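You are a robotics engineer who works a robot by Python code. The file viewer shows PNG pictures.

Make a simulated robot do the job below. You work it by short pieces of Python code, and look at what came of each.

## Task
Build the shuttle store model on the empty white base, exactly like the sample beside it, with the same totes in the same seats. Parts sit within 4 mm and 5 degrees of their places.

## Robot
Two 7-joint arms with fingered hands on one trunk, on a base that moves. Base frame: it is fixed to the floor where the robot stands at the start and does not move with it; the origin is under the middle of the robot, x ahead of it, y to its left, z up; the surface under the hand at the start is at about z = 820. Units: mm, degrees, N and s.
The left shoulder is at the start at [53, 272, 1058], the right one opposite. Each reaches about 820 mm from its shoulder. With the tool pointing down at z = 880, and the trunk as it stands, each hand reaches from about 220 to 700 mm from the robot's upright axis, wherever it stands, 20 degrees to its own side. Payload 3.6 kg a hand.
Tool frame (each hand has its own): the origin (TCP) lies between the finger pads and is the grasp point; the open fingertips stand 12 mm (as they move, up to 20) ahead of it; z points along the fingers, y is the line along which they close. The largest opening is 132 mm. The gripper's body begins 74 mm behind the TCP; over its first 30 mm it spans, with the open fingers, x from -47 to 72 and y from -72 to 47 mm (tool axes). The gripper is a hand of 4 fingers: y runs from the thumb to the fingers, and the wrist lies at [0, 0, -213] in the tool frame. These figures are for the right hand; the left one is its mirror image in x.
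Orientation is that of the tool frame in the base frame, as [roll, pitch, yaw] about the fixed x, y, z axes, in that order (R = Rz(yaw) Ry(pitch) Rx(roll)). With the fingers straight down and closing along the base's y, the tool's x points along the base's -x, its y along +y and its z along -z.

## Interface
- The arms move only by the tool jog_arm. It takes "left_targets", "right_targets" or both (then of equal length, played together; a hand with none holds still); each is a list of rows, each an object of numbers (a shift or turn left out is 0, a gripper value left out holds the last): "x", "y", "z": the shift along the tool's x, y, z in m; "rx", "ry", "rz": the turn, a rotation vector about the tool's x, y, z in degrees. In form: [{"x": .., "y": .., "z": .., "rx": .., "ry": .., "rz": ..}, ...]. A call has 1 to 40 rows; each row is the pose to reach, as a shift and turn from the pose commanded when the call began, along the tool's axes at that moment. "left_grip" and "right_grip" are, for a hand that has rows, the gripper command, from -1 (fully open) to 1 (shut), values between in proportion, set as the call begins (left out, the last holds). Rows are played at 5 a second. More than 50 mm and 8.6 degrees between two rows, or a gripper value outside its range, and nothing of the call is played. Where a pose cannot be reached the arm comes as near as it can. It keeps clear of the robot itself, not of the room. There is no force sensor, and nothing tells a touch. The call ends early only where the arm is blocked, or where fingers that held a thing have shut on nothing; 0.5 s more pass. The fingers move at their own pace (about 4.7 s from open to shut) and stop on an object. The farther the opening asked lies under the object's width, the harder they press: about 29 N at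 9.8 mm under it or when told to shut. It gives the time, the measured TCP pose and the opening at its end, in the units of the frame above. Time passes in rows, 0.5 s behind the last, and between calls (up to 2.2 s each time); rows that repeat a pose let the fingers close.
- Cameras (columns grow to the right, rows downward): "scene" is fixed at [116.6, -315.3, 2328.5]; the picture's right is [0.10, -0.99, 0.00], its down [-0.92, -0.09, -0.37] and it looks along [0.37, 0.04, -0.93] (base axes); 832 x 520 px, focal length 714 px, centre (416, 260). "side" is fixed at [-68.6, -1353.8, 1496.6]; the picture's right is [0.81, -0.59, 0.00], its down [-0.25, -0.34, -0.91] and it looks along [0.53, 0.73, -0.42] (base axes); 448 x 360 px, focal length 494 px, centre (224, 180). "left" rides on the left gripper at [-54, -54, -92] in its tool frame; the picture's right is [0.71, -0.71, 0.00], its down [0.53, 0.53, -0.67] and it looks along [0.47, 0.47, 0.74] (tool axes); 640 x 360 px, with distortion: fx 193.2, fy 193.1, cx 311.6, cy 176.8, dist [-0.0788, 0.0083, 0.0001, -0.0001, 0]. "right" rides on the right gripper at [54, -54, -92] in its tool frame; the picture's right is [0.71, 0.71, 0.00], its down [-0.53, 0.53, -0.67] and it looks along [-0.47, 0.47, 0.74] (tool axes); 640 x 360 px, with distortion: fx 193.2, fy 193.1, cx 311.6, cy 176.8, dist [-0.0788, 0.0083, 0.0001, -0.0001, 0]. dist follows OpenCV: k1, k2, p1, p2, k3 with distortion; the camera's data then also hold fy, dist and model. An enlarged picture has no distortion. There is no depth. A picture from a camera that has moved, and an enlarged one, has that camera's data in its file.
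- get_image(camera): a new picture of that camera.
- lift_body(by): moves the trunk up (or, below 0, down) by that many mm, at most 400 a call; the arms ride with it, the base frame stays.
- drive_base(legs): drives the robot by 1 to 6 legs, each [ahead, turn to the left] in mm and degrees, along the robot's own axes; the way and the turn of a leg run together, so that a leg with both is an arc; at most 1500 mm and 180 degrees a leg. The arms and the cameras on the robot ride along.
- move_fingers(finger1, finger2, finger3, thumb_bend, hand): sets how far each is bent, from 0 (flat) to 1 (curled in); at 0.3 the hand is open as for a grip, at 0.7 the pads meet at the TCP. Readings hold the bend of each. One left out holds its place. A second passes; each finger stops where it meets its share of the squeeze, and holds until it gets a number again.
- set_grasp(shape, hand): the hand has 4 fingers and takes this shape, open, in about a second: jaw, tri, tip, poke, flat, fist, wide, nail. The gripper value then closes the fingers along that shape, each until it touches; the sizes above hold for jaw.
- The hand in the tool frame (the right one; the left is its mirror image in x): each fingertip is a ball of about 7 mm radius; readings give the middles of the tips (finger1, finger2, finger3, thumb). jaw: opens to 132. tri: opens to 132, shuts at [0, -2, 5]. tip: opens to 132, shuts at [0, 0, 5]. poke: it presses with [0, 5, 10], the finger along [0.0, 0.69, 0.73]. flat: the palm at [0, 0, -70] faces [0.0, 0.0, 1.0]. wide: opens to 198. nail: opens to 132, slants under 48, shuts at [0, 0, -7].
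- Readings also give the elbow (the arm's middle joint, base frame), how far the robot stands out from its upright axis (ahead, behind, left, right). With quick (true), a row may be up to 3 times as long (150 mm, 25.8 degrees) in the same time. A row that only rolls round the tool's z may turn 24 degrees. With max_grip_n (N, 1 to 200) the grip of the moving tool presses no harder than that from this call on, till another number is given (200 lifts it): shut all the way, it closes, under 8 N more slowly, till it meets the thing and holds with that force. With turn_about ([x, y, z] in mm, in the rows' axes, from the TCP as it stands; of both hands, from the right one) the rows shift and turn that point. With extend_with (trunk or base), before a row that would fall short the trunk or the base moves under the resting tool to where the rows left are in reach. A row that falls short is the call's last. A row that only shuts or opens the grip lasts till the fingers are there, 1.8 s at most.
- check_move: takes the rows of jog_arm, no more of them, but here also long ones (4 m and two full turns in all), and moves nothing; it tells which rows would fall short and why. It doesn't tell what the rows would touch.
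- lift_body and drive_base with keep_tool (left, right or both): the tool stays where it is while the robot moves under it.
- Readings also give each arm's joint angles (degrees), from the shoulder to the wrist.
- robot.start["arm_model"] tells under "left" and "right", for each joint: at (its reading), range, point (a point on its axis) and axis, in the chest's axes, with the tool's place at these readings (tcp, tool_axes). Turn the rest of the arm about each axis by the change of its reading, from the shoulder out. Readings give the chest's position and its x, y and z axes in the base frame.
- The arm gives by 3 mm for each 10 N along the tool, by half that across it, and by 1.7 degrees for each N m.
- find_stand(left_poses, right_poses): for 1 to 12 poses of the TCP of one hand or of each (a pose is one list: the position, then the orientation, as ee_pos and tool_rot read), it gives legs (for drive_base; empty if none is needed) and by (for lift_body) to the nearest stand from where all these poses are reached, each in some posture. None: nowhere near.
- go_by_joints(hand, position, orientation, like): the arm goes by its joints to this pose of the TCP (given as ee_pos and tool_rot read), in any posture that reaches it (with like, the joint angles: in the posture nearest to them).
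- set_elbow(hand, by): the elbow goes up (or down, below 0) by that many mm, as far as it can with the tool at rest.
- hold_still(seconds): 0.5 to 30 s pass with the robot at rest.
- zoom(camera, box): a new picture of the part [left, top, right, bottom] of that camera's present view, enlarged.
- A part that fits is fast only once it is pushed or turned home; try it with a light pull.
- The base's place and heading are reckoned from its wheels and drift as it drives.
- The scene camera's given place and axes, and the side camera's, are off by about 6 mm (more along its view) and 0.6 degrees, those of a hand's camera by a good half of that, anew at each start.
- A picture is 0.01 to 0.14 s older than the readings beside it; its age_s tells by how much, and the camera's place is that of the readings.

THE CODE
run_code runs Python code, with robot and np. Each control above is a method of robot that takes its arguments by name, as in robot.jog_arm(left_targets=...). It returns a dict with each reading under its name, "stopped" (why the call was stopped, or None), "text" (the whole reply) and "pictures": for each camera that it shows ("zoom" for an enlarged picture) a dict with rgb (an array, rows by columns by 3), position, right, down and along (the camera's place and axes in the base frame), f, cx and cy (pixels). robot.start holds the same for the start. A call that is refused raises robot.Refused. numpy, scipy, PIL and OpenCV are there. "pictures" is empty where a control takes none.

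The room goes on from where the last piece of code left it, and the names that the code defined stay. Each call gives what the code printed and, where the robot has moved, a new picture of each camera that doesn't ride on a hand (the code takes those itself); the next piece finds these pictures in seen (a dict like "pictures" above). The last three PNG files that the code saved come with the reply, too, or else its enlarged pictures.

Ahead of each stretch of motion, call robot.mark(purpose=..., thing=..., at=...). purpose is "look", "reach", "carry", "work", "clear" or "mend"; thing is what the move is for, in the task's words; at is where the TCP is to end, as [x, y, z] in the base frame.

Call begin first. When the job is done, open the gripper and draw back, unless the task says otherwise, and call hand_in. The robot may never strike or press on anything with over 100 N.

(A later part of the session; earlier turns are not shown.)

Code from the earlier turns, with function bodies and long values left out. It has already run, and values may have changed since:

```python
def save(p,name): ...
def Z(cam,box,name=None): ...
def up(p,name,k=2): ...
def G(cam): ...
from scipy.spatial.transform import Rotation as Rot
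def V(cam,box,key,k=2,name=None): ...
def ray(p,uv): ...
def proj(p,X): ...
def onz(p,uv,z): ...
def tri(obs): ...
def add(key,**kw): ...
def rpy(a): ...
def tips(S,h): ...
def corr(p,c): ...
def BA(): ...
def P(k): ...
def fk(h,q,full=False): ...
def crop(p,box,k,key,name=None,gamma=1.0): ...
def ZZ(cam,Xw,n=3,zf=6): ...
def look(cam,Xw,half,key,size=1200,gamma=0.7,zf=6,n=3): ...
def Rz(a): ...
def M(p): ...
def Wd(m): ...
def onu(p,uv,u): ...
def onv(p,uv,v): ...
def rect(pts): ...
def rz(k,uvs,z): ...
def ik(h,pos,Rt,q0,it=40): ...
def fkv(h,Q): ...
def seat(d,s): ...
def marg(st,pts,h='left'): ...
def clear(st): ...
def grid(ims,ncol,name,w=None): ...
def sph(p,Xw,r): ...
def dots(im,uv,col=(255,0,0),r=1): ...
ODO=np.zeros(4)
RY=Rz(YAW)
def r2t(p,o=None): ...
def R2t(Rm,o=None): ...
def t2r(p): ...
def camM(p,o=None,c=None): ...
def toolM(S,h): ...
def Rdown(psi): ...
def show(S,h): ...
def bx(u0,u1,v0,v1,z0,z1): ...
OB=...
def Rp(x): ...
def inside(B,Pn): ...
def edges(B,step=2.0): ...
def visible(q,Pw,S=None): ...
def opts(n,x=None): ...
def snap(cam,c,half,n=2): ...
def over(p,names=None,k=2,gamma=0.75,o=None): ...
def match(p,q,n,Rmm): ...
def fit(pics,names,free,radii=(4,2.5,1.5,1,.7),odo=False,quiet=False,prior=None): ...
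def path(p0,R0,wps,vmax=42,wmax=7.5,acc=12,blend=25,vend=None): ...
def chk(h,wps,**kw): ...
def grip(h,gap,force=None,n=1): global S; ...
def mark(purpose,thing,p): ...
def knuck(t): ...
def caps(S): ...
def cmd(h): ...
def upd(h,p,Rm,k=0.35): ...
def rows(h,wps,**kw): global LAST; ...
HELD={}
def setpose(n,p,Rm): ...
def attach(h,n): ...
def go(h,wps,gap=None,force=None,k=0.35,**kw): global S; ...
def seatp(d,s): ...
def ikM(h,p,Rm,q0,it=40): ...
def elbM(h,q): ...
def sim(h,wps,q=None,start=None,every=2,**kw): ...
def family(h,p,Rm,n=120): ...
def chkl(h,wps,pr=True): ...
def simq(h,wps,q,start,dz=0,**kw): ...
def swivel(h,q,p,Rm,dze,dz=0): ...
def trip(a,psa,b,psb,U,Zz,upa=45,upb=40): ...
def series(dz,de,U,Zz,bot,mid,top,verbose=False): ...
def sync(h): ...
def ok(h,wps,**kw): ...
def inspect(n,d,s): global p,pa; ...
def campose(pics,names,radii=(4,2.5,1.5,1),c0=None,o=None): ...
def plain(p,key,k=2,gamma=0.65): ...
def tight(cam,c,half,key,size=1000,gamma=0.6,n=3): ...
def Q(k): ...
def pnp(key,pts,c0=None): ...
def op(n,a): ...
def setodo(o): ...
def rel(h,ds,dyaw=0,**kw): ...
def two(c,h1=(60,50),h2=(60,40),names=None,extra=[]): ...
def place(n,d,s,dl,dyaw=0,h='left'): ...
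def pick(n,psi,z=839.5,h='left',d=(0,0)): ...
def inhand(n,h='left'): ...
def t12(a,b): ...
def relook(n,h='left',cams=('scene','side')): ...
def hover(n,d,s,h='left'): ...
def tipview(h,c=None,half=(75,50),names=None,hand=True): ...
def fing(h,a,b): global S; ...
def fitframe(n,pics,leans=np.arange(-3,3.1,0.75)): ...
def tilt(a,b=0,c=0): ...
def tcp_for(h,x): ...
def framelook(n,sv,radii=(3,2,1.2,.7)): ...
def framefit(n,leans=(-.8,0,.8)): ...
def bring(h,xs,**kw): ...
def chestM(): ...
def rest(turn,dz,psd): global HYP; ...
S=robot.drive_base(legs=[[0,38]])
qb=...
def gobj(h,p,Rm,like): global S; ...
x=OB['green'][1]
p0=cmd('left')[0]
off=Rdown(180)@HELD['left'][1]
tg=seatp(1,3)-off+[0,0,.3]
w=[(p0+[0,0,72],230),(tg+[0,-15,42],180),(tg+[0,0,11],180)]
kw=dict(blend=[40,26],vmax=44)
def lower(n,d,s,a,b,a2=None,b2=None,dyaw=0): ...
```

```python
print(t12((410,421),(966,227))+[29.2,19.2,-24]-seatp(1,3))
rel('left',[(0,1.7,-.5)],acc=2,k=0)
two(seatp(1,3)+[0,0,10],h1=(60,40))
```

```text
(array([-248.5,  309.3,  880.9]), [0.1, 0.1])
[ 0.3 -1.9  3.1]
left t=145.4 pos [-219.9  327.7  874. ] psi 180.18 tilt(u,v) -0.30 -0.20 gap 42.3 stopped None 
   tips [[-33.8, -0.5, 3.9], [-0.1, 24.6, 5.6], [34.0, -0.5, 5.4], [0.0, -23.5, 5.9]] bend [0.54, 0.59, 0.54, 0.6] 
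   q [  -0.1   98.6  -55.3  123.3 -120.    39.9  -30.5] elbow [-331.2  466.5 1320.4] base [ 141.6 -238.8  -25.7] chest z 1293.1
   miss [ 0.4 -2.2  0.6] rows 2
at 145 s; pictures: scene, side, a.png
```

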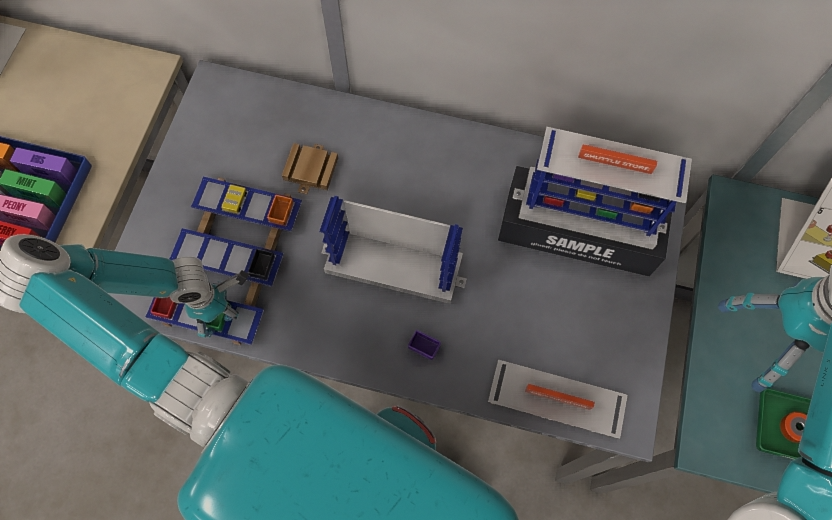

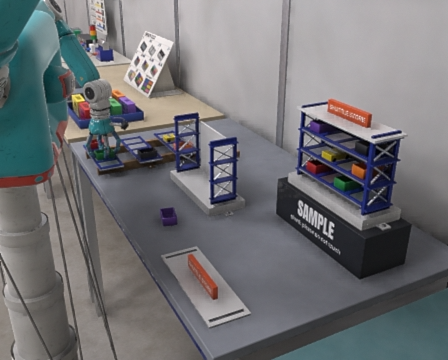

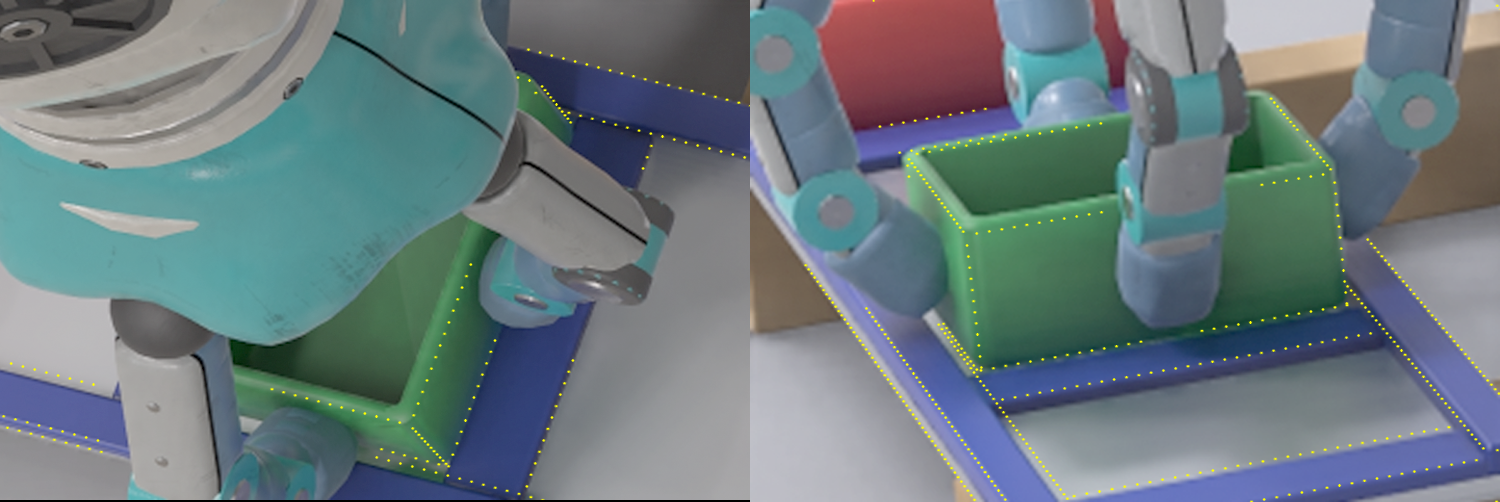

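```python
mark('mend','green tote',cmd('left')[0])
p0,R0=cmd('left')
def raw(h,ds):
    global S
    p0,R0=cmd(h); rw=[dict(zip('xyz',map(float,R0.T@np.array(d,float)/1000))) for d in ds]
    S=robot.jog_arm(**{h+'_targets':rw});show(S,h);upd(h,p0+ds[-1],R0,k=0)
    if h in HELD:
        n,t,Rr=HELD[h];p,Rm=toolM(S,h);setpose(n,p+Rm@t,Rm@Rr)
raw('left',[(0,.2,2),(0,.4,3.6),(0,.4,3.2),(0,.4,2),(0,.4,1),(0,.4,.4)])
two(seatp(1,3)+[0,0,10],h1=(60,40))
```

```text
left t=146.8 pos [-219.3  329.4  875.2] psi 180.18 tilt(u,v) -0.20 -0.20 gap 42.5 stopped None 
   tips [[-33.8, -0.5, 3.9], [-0.1, 24.6, 5.6], [34.0, -0.5, 5.4], [0.0, -23.5, 5.9]] bend [0.54, 0.59, 0.54, 0.59] 
   q [  -0.3   98.8  -55.3  123.5 -120.2   39.7  -30.3] elbow [-330.2  464.7 1317.6] base [ 141.6 -238.8  -25.7] chest z 1293.1
at 147 s; pictures: scene, side, a.png
```

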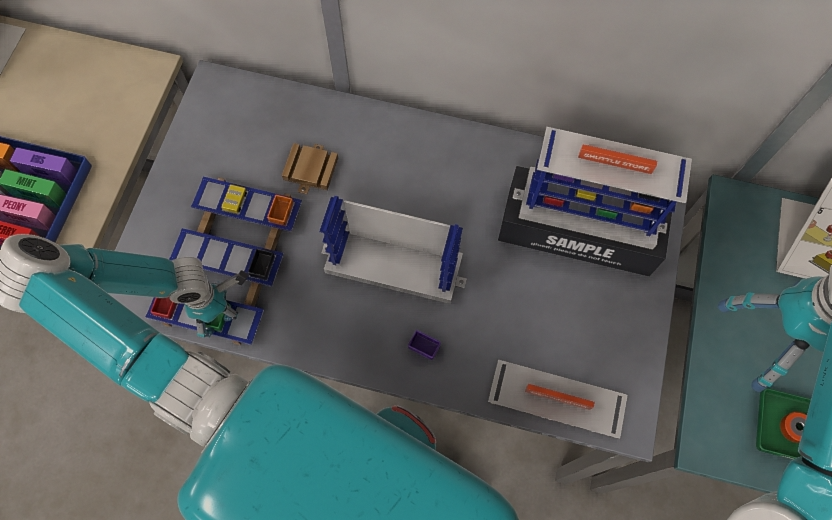

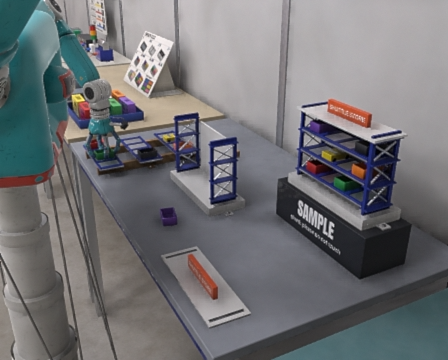

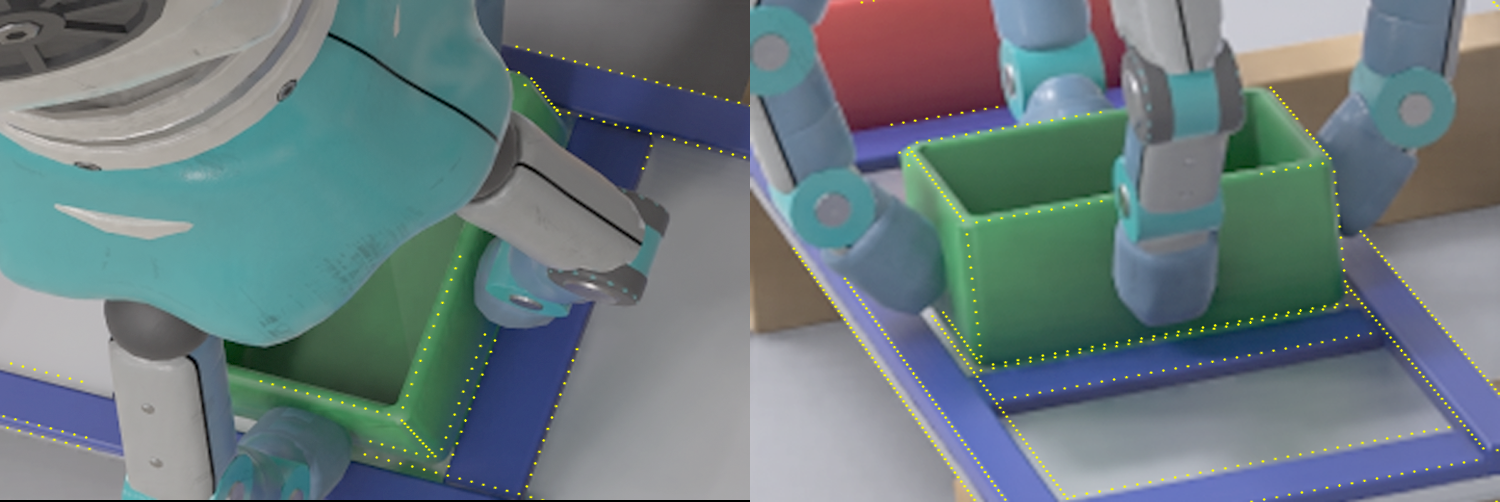

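```python
print(t12((404,422),(964,225))+[29.2,19.2,-24]-seatp(1,3))
mark('carry','green tote',cmd('left')[0]-[0,0,2.5])
raw('left',[(0,.4,-1.2),(0,.6,-2.5)])
two(seatp(1,3)+[0,0,10],h1=(60,40))
```

```text
(array([-248.7,  310.1,  880.9]), [0.0, 0.0])
[ 0.1 -1.   3.1]
left t=147.4 pos [-220.4  329.4  874. ] psi 180.18 tilt(u,v) -0.30 -0.10 gap 42.8 stopped None 
   tips [[-33.8, -0.5, 3.9], [-0.1, 24.6, 5.6], [34.0, -0.5, 5.4], [0.0, -23.5, 5.9]] bend [0.54, 0.59, 0.54, 0.59] 
   q [  -0.3   98.7  -55.4  123.2 -120.    39.5  -30.7] elbow [-328.8  468.  1318.8] base [ 141.6 -238.8  -25.7] chest z 1293.2
at 147 s; pictures: scene, side, a.png
```

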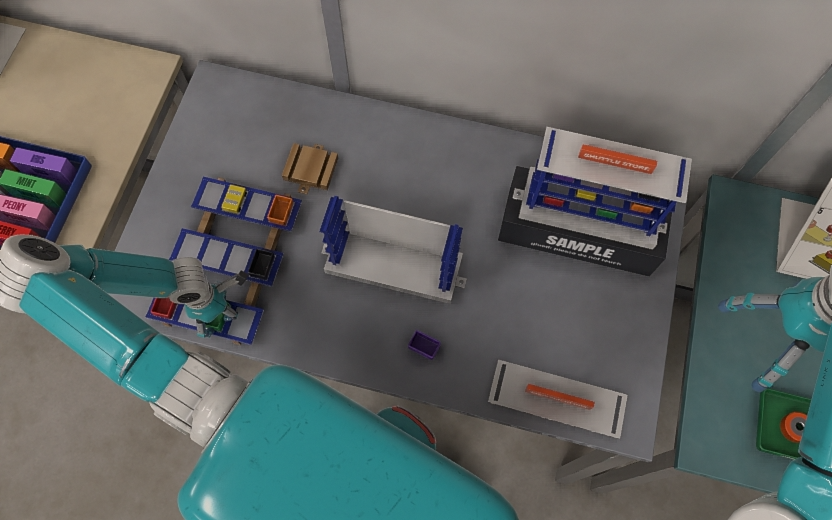

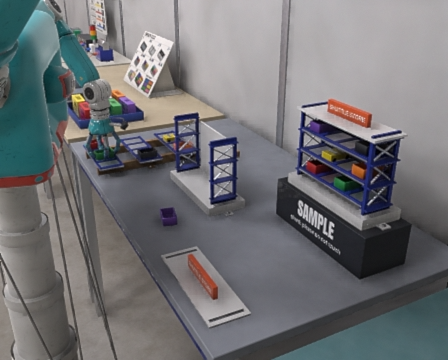

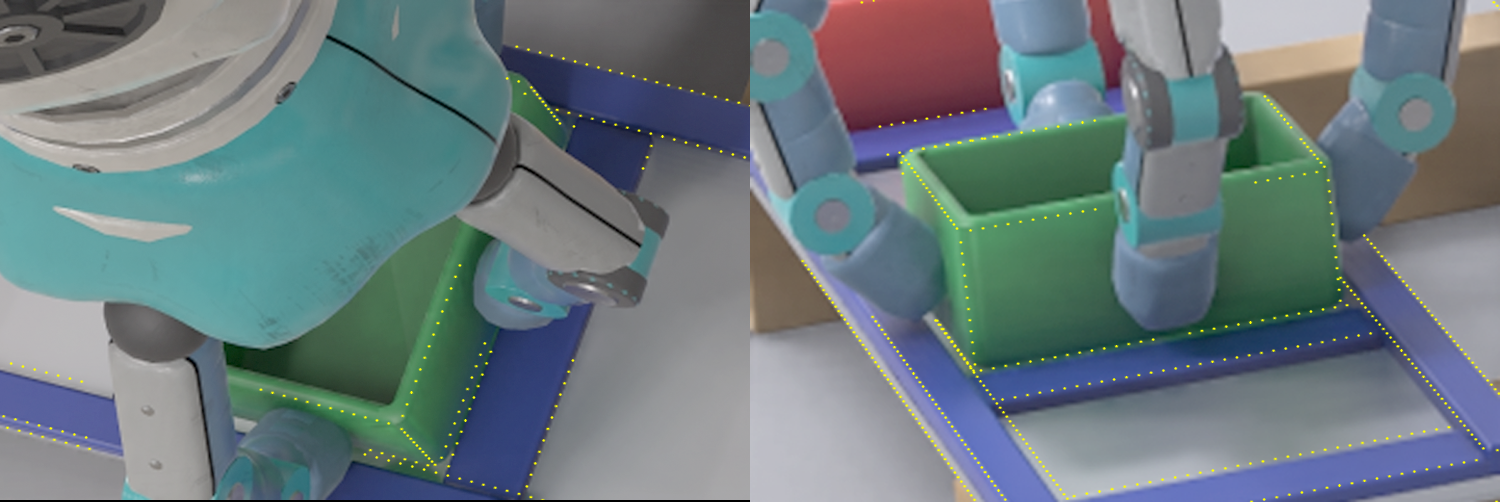

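```python
c=seatp(1,3)+[0,0,8]
tight('scene',c+[0,-12,0],(34,40),'t1',size=800);tight('side',c,(48,30),'t2',size=900);tight('left',c+[8,-8,0],(52,32),'t3',size=1200);
```

```text
at 147 s; pictures: t1.png, t2.png, t3.png
```

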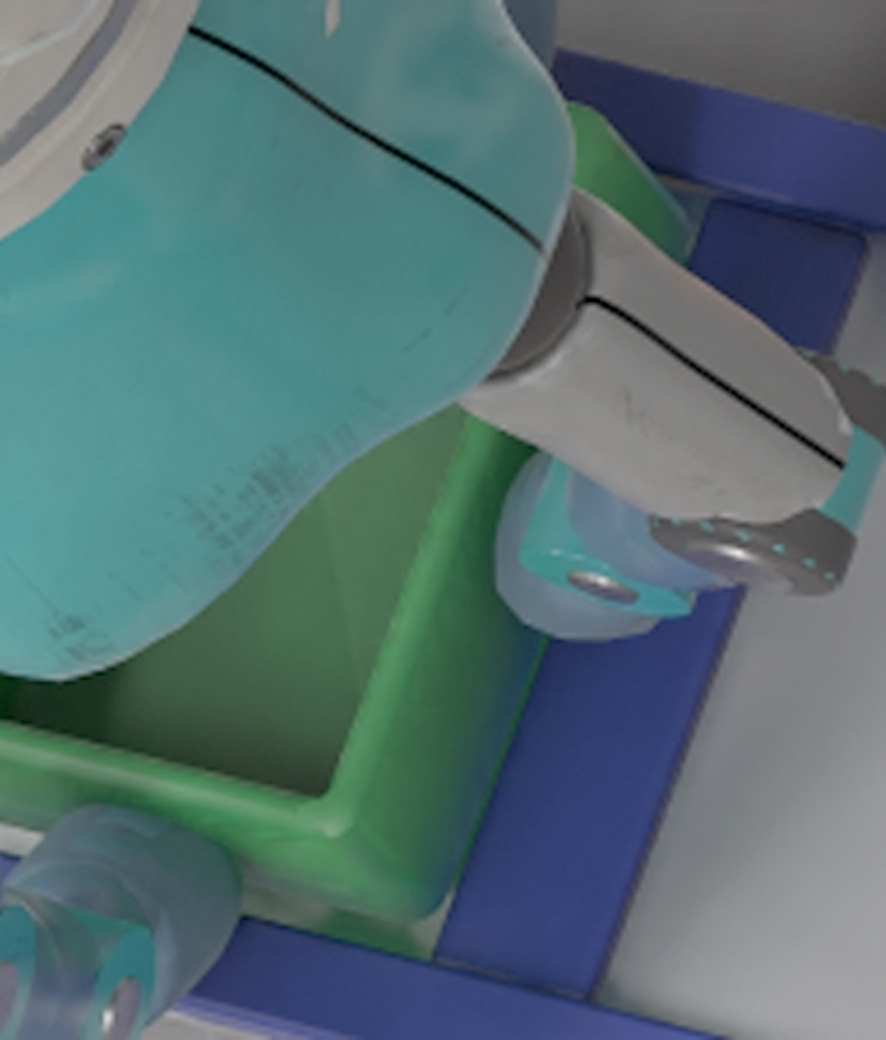

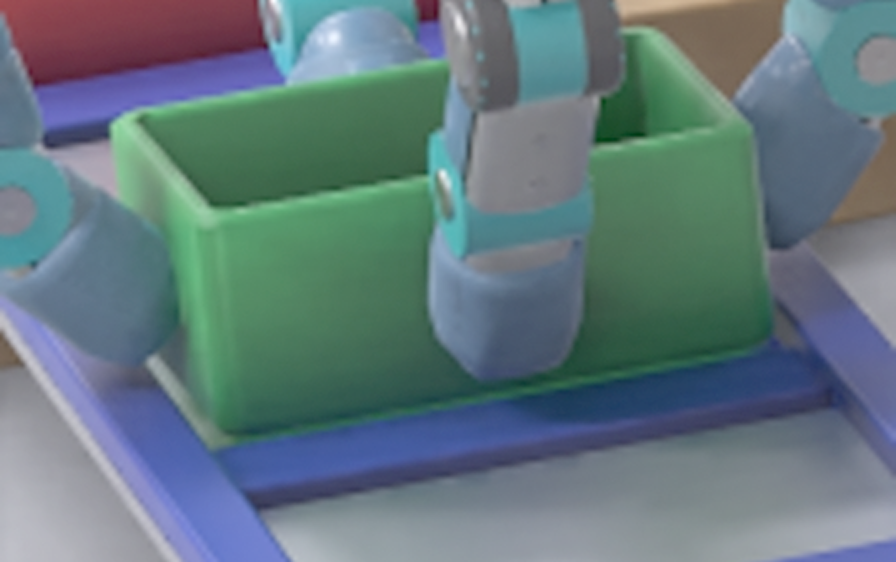

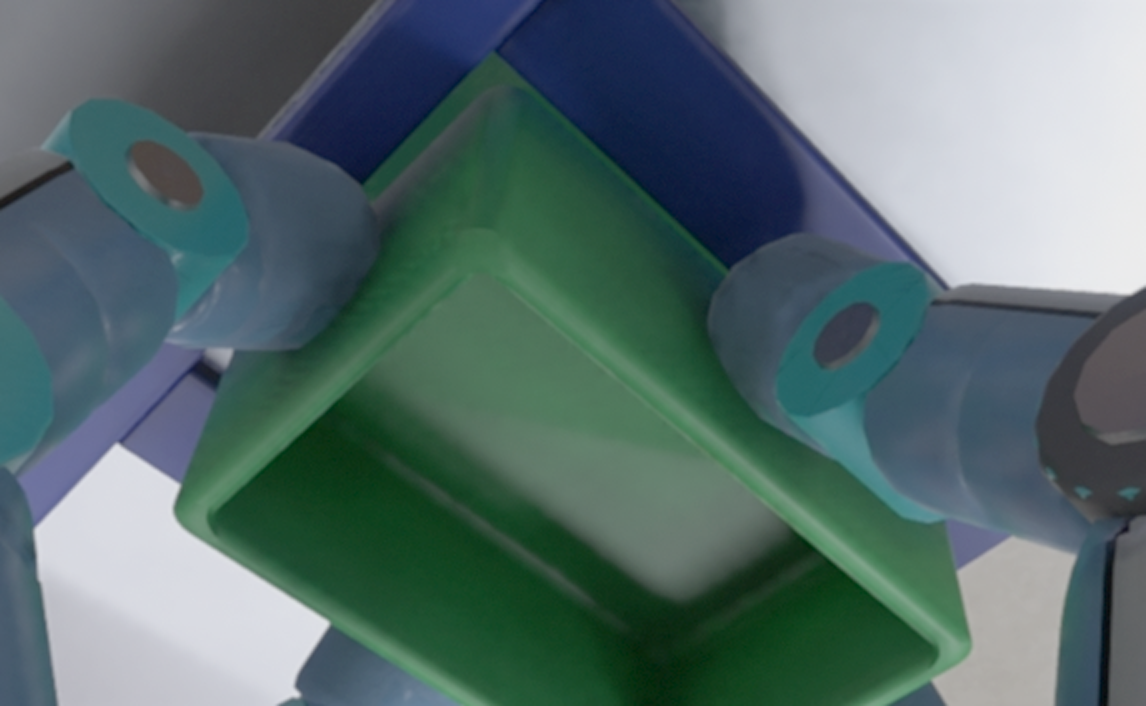

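```python
mark('mend','green tote',cmd('left')[0]+[0,1.3,2])
raw('left',[(0,.3,3),(0,1.0,5.5),(0,1.4,5.5),(0,1.4,4.3),(0,1.4,3),(0,1.4,2)])
two(seatp(1,3)+[0,0,10],h1=(60,40))
```

```text
left t=149.1 pos [-220.6  332.7  872.5] psi 180.18 tilt(u,v) -0.00 -0.00 gap 42.8 stopped None 
   tips [[-33.8, -0.5, 3.9], [-0.1, 24.6, 5.6], [34.0, -0.5, 5.4], [0.0, -23.5, 5.9]] bend [0.54, 0.59, 0.54, 0.59] 
   q [  -0.4   98.7  -55.4  123.  -119.9   39.5  -30.9] elbow [-332.4  467.9 1316.9] base [ 141.6 -238.8  -25.7] chest z 1293.1
at 149 s; pictures: scene, side, a.png
```

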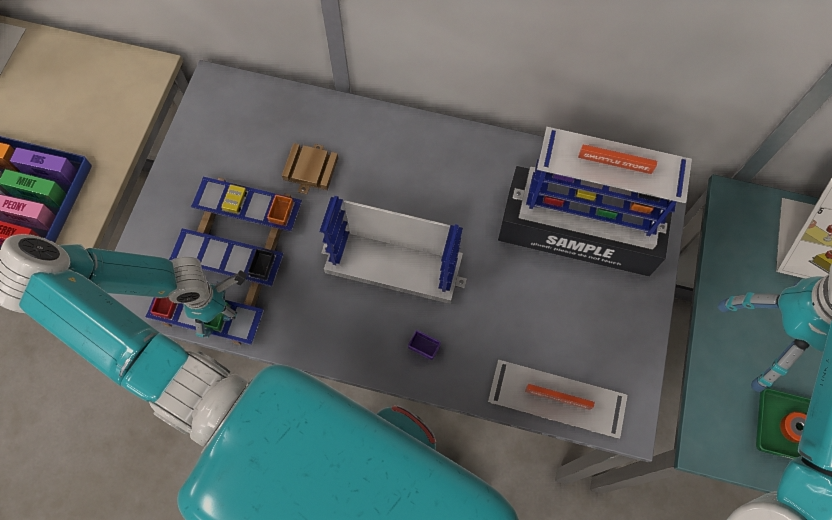

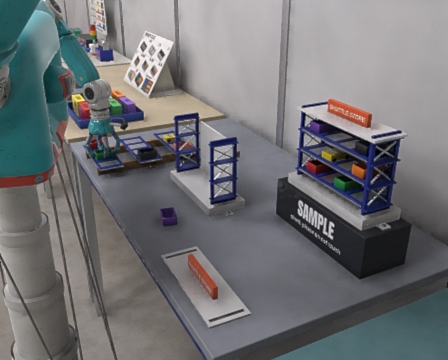

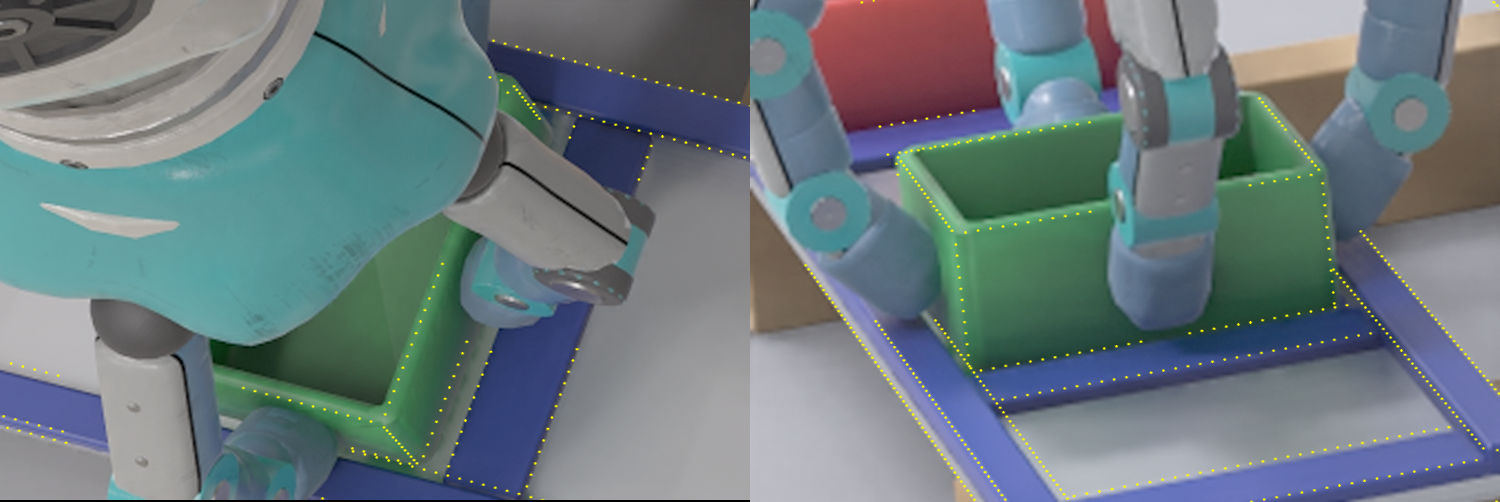

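```python
print(t12((388,421),(957,228)))
print(seatp(1,3), OB['green'][1], HELD)
```

```text
(array([-249.1,  313.2,  879.4]), [0.1, 0.1])
[-249.1  313.2  879.4]
[-219.6  330.4  853.8] [-220.1  333.5  853.8   -0.     0.2   -0.4] {'left': ('green', array([-0.4,  0.8, 18.7]), array([[-1., -0., -0.],
       [-0.,  1., -0.],
       [ 0.,  0., -1.]]))}
at 149 s; pictures: none, as the robot has not moved
```

```python
mark('clear','green tote',seatp(1,3)+[0,0,60])
grip('left',72); HELD.pop('left'); OB['green'][1]=np.array([*(seatp(1,3)+[0,1,.3]),0,0,0.])
two(seatp(1,3)+[0,0,10],h1=(60,40))
```

```text
left t=150.3 pos [-220.5  332.6  872.7] psi 180.18 tilt(u,v) -0.00 -0.00 gap 71.9 stopped None 
   tips [[-43.6, 0.4, 5.1], [-0.3, 41.8, 5.5], [43.7, 0.0, 5.4], [-1.4, -42.6, 5.3]] bend [0.47, 0.49, 0.47, 0.49] 
   q [  -0.4   98.8  -55.4  123.  -119.9   39.5  -30.8] elbow [-332.4  467.9 1316.9] base [ 141.6 -238.8  -25.7] chest z 1293.1
at 150 s; pictures: scene, side, a.png
```

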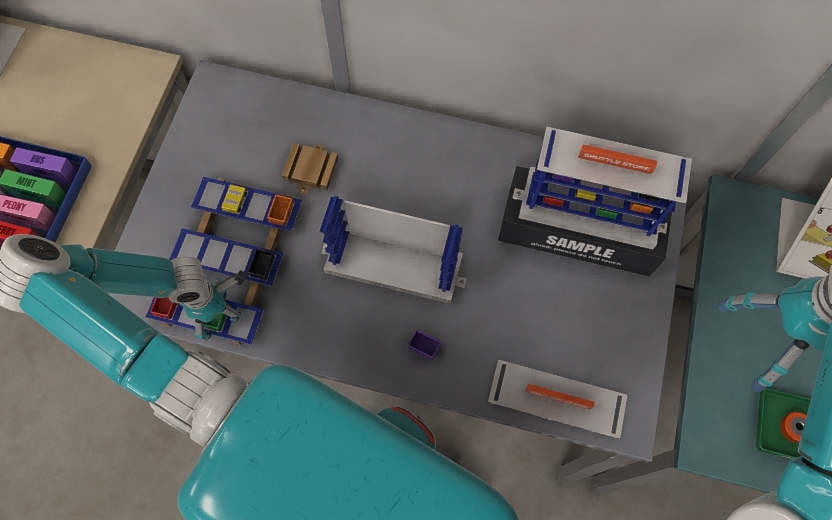

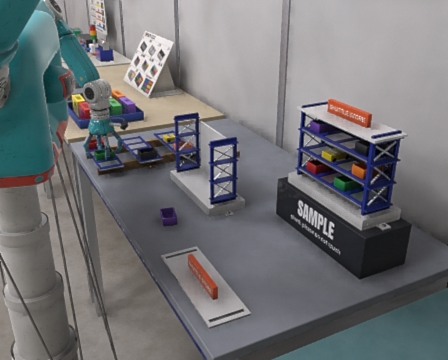

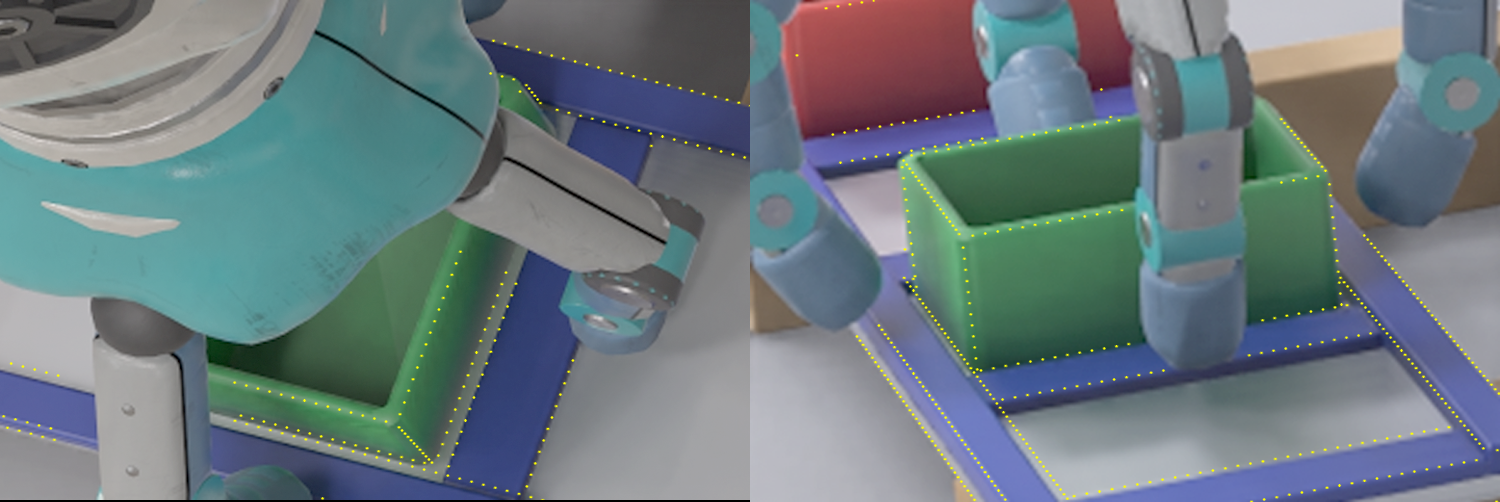

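```python
x=OB['purple'][1]; print(x)
w=[([-220.5,332.6,915],180),([-200,200,925],200),([x[0],x[1]+15,915],257.5),([x[0],x[1],868],257.5)]
chk('left',w)
```

```text
[-163.2 -113.4  819.3    0.     0.    77.5]
17 rows: every row is in reach
left fingertips at the last pose, as now bent (base frame): [[520.0, -275.0, 862.0], [465.0, -300.0, 862.0], [487.0, -357.0, 862.0], [543.0, -331.0, 862.0]]
at 150 s; pictures: scene, side
```

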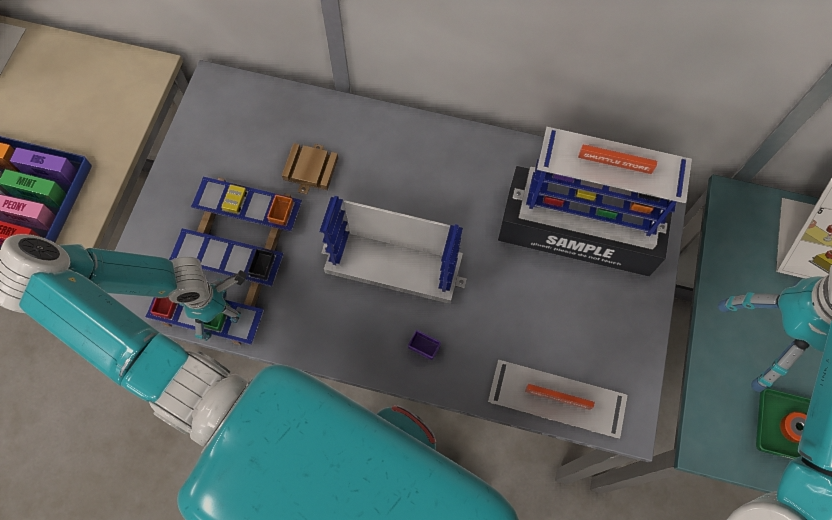

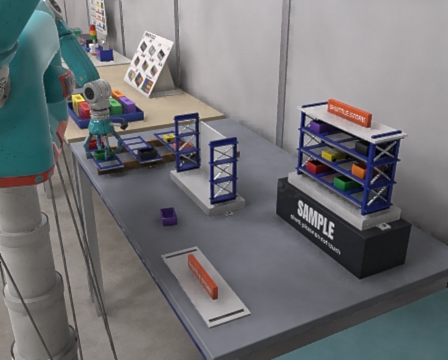

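```python
sim('left',w,every=3)
mark('reach','purple tote',[x[0],x[1],839.5])
go('left',w,gap=76)
o=relook('purple')
```

```text
1 [-220.  332.  880.] True [  -0.  100.  -55.  124. -119.   39.  -31.] [-331.  466. 1324.]
4 [-213.  284.  919.] True [   4.  100.  -51.  132. -118.   49.  -17.] [-324.  463. 1330.]
7 [-196.  166.  924.] True [  16.   76.  -48.  135. -122.   78.   14.] [-280.  433. 1212.]
10 [-182.   53.  920.] True [  27.   51.  -51.  128. -127.   96.   43.] [-231.  338. 1120.]
13 [-168.  -59.  916.] True [  35.   29.  -53.  113. -133.  104.   66.] [-208.  223. 1078.]
16 [-163. -112.  874.] True [  36.   20.  -56.   99. -139.   99.   71.] [-216.  173. 1064.]
17 [-163. -113.  868.] True [  36.   20.  -56.   97. -139.   98.   71.] [-217.  170. 1063.]
left t=154.1 pos [-164.4 -116.2  866.5] psi 257.28 tilt(u,v) 0.08 -0.12 gap 75.8 stopped None 
   tips [[-43.6, 0.4, 5.1], [0.1, 45.1, 5.4], [45.1, 1.0, 5.5], [-0.2, -45.3, 5.0]] bend [0.47, 0.47, 0.47, 0.47] 
   q [  41.4   22.3  -62.6   97.2 -133.6   93.5   75.5] elbow [-194.6  171.3 1084.4] base [ 141.6 -238.8  -25.7] chest z 1293.0
   miss [-1.2 -2.7 -1.5] rows 17
fit ['purple'] [-163.82, -113.5, 819.3, 0.0, 0.0, 78.77] change [-0.61, -0.06, 0.0, 0.0, 0.0, 1.27] n 207 med 0.11
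fit odo ['purple'] [-3.56, 8.7, 2.59, 0.45] change [0.04, -1.2, 2.29, 0.0] n 137 med 0.19
at 154 s; pictures: scene, side, a.png
```

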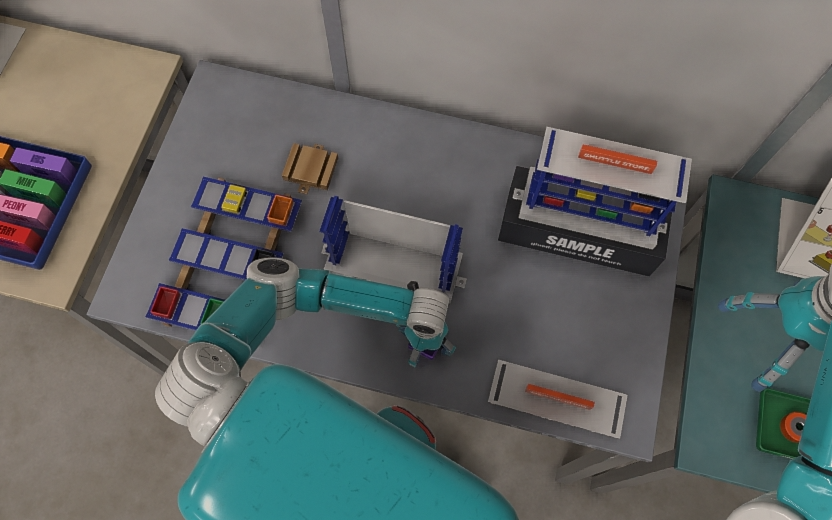

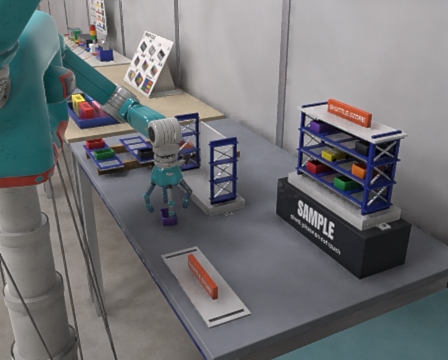

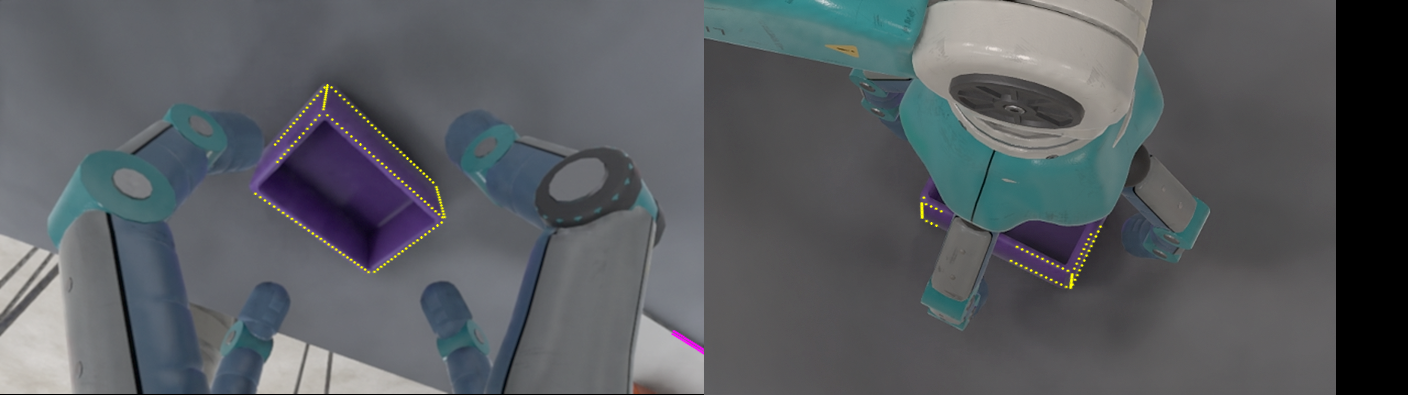

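```python
OB['purple'][1][5]=78
pick('purple',258,d=(0,1))
tg=seatp(2,1); print(tg)
p,Rm=tcp_for('left',[*(tg+[0,1,13]),0,0,-0.2]); print(p, np.degrees(np.arctan2(Rm[1,0],Rm[0,0])))
w=[([-163.5,-112,905],258),([-170,150,920],215),([p[0]-10,p[1]-30,920],180),(p,179.8)]
chk('left',w); sim('left',w,every=3)
```

```text
left t=155.2 pos [-165.6 -113.7  840.4] psi 257.88 tilt(u,v) 0.20 -0.04 gap 75.8 stopped None 
   tips [[-43.6, 0.4, 5.1], [0.1, 45.1, 5.4], [45.1, 1.0, 5.5], [-0.2, -45.3, 5.0]] bend [0.47, 0.47, 0.47, 0.47] 
   q [  39.8   21.7  -64.1   93.7 -135.5   89.9   74.5] elbow [-200.3  171.4 1076.6] base [ 141.6 -238.8  -25.7] chest z 1293.0
   miss [-1.8 -1.2  0.9] rows 4
left t=157.5 pos [-165.5 -113.5  840.6] psi 257.88 tilt(u,v) 0.29 -0.06 gap 42.7 stopped None 
   tips [[-34.1, -0.4, 4.9], [0.0, 25.7, 4.2], [34.8, -0.1, 5.5], [0.1, -21.3, 3.9]] bend [0.54, 0.58, 0.53, 0.6] 
   q [  39.8   21.8  -64.1   93.8 -135.5   89.9   74.5] elbow [-202.1  174.3 1075.7] base [ 141.6 -238.8  -25.7] chest z 1293.0
in hand [ 0.5  2.2 21.3]
[-85.  441.9 853.8]
[-84.6 440.7 888.1] 179.68
19 rows: every row is in reach
left fingertips at the last pose, as now bent (base frame): [[704.0, 215.0, 882.0], [675.0, 246.0, 882.0], [637.0, 226.0, 882.0], [667.0, 199.0, 883.0]]
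1 [-165. -113.  847.] True [  40.   22.  -64.   95. -135.   91.   75.] [-201.  173. 1078.]
4 [-164.  -82.  907.] True [  42.   29.  -60.  108. -129.   98.   74.] [-185.  206. 1099.]
7 [-167.   41.  914.] True [  35.   53.  -59.  124. -124.   90.   50.] [-204.  328. 1143.]
10 [-166.  164.  920.] True [  27.   77.  -57.  130. -119.   73.   19.] [-255.  423. 1229.]
13 [-131.  284.  920.] True [  21.   94.  -58.  119. -106.   55.  -20.] [-293.  453. 1303.]
16 [-98. 401. 918.] True [ 18.  98. -59.  99. -86.  48. -66.] [-306.  457. 1324.]
19 [-85. 441. 888.] True [ 17.  93. -60.  86. -81.  47. -78.] [-300.  456. 1294.]
at 158 s; pictures: scene, side
```

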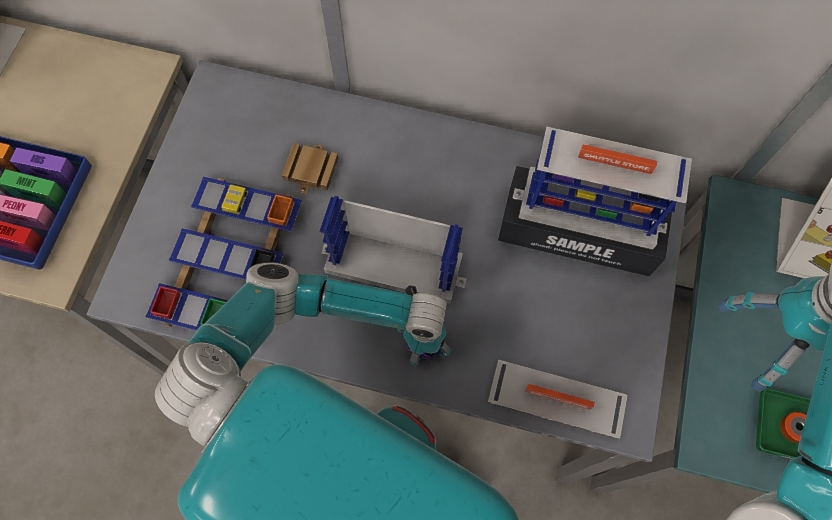

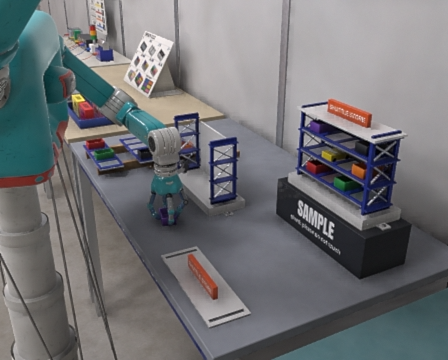

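```python
w=[([-165.5,-113,905],258),([-185,150,922],215),([p[0]-10,p[1]-30,922],180),(p,179.8)]
mark('carry','purple tote',tg+[0,0,21.5])
go('left',w)
hover('purple',2,1)
```

```text
left t=161.8 pos [-85.4 441.2 886. ] psi 180.18 tilt(u,v) -0.00 0.30 gap 42.3 stopped None 
   tips [[-34.1, -0.4, 4.9], [0.0, 25.7, 4.2], [34.8, -0.1, 5.5], [-0.1, -22.0, 4.4]] bend [0.54, 0.59, 0.53, 0.6] 
   q [ 16.2  92.5 -58.5  85.4 -81.6  47.6 -78.5] elbow [-299.2  457.  1289.3] base [ 141.6 -238.8  -25.7] chest z 1293.0
   miss [-0.7  0.5 -2.1] rows 19
by reading: minus seat [-1.   1.5 10.9] yaw 0.5 seat [-85.  441.9 853.8]
at 162 s; pictures: scene, side, a.png
```

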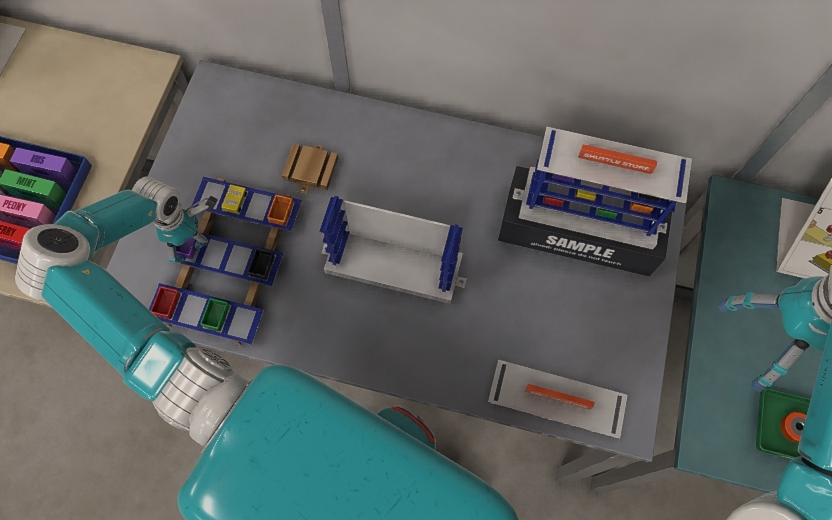

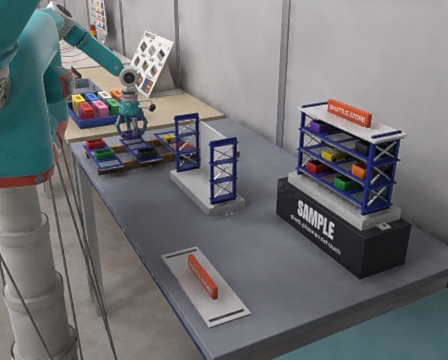

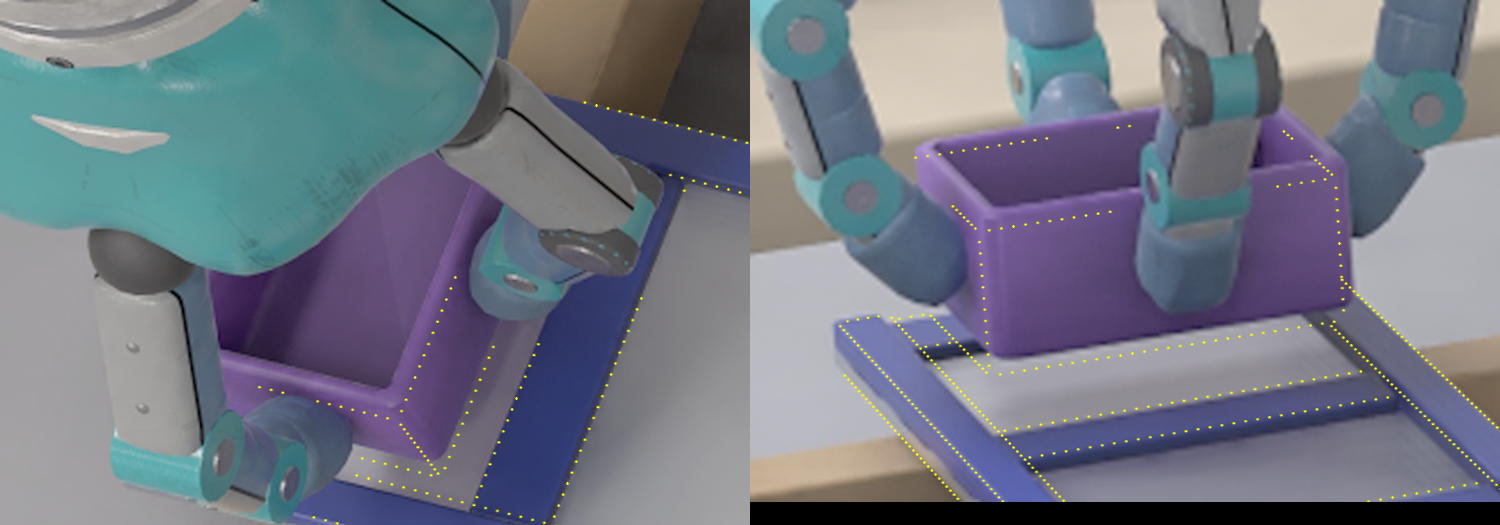

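```python
a=t12((398,396),(992,214)); b=t12((436,460),(1002,358))
print(a+[29.2,19.2,-24]-seatp(2,1), b+[29.2,19.2,0]-seatp(2,1))
print(t12((399,419),(978,232))+[29.2,19.2,-24]-seatp(2,1))
ph=snap('left',seatp(2,1)+[0,0,5],70); grid([over(ph,k=2)],1,'b.png')
```

```text
(array([-112. ,  424.5,  891.5]), [0.4, 0.4])
(array([-112.9,  424.9,  867.3]), [0.2, 0.2])
[ 2.2  1.8 13.7] [ 1.3  2.2 13.5]
(array([-114.7,  423.9,  889.1]), [0.2, 0.2])
[-0.6  1.2 11.3]
at 162 s; pictures: b.png
```

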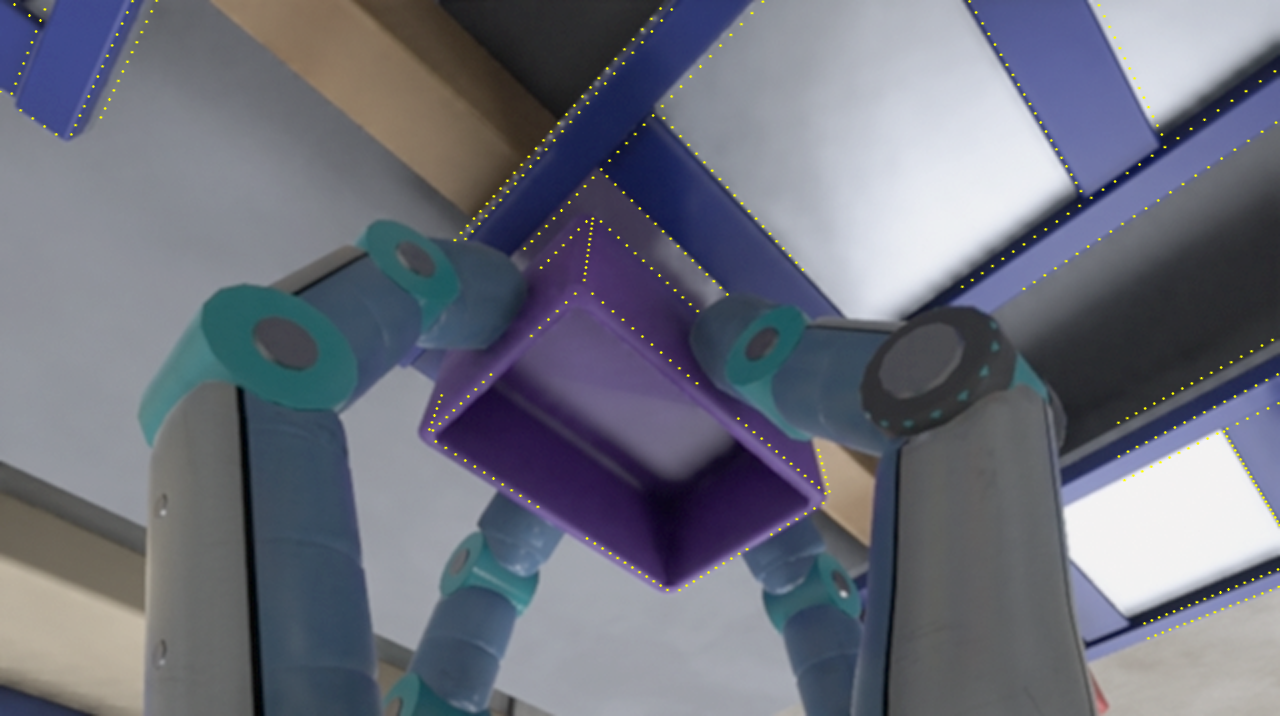

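```python
OB['purple'][1][:3]=seatp(2,1)+[0.9,1.2,13.2]; attach('left','purple')
rel('left',[(-.7,-.7,-6),(-.7,-.7,-12.4)],acc=3,blend=2)
print(OB['purple'][1][:3]-seatp(2,1))
two(seatp(2,1)+[0,0,10],h1=(60,40))
```

```text
in hand [-1.4  1.9 19. ]
left t=163.3 pos [-84.2 441.2 872.8] psi 179.78 tilt(u,v) 0.10 0.10 gap 42.3 stopped None 
   tips [[-34.1, -0.4, 4.9], [0.0, 25.7, 4.2], [34.8, -0.1, 5.5], [-0.1, -22.0, 4.4]] bend [0.54, 0.59, 0.53, 0.6] 
   q [ 16.   90.7 -58.8  83.9 -82.5  47.  -79. ] elbow [-299.3  455.3 1282.6] base [ 141.6 -238.8  -25.7] chest z 1293.0
   miss [ 1.4  1.  -2.2] rows 5
[2.2 1.2 0. ]
at 163 s; pictures: scene, side, a.png
```

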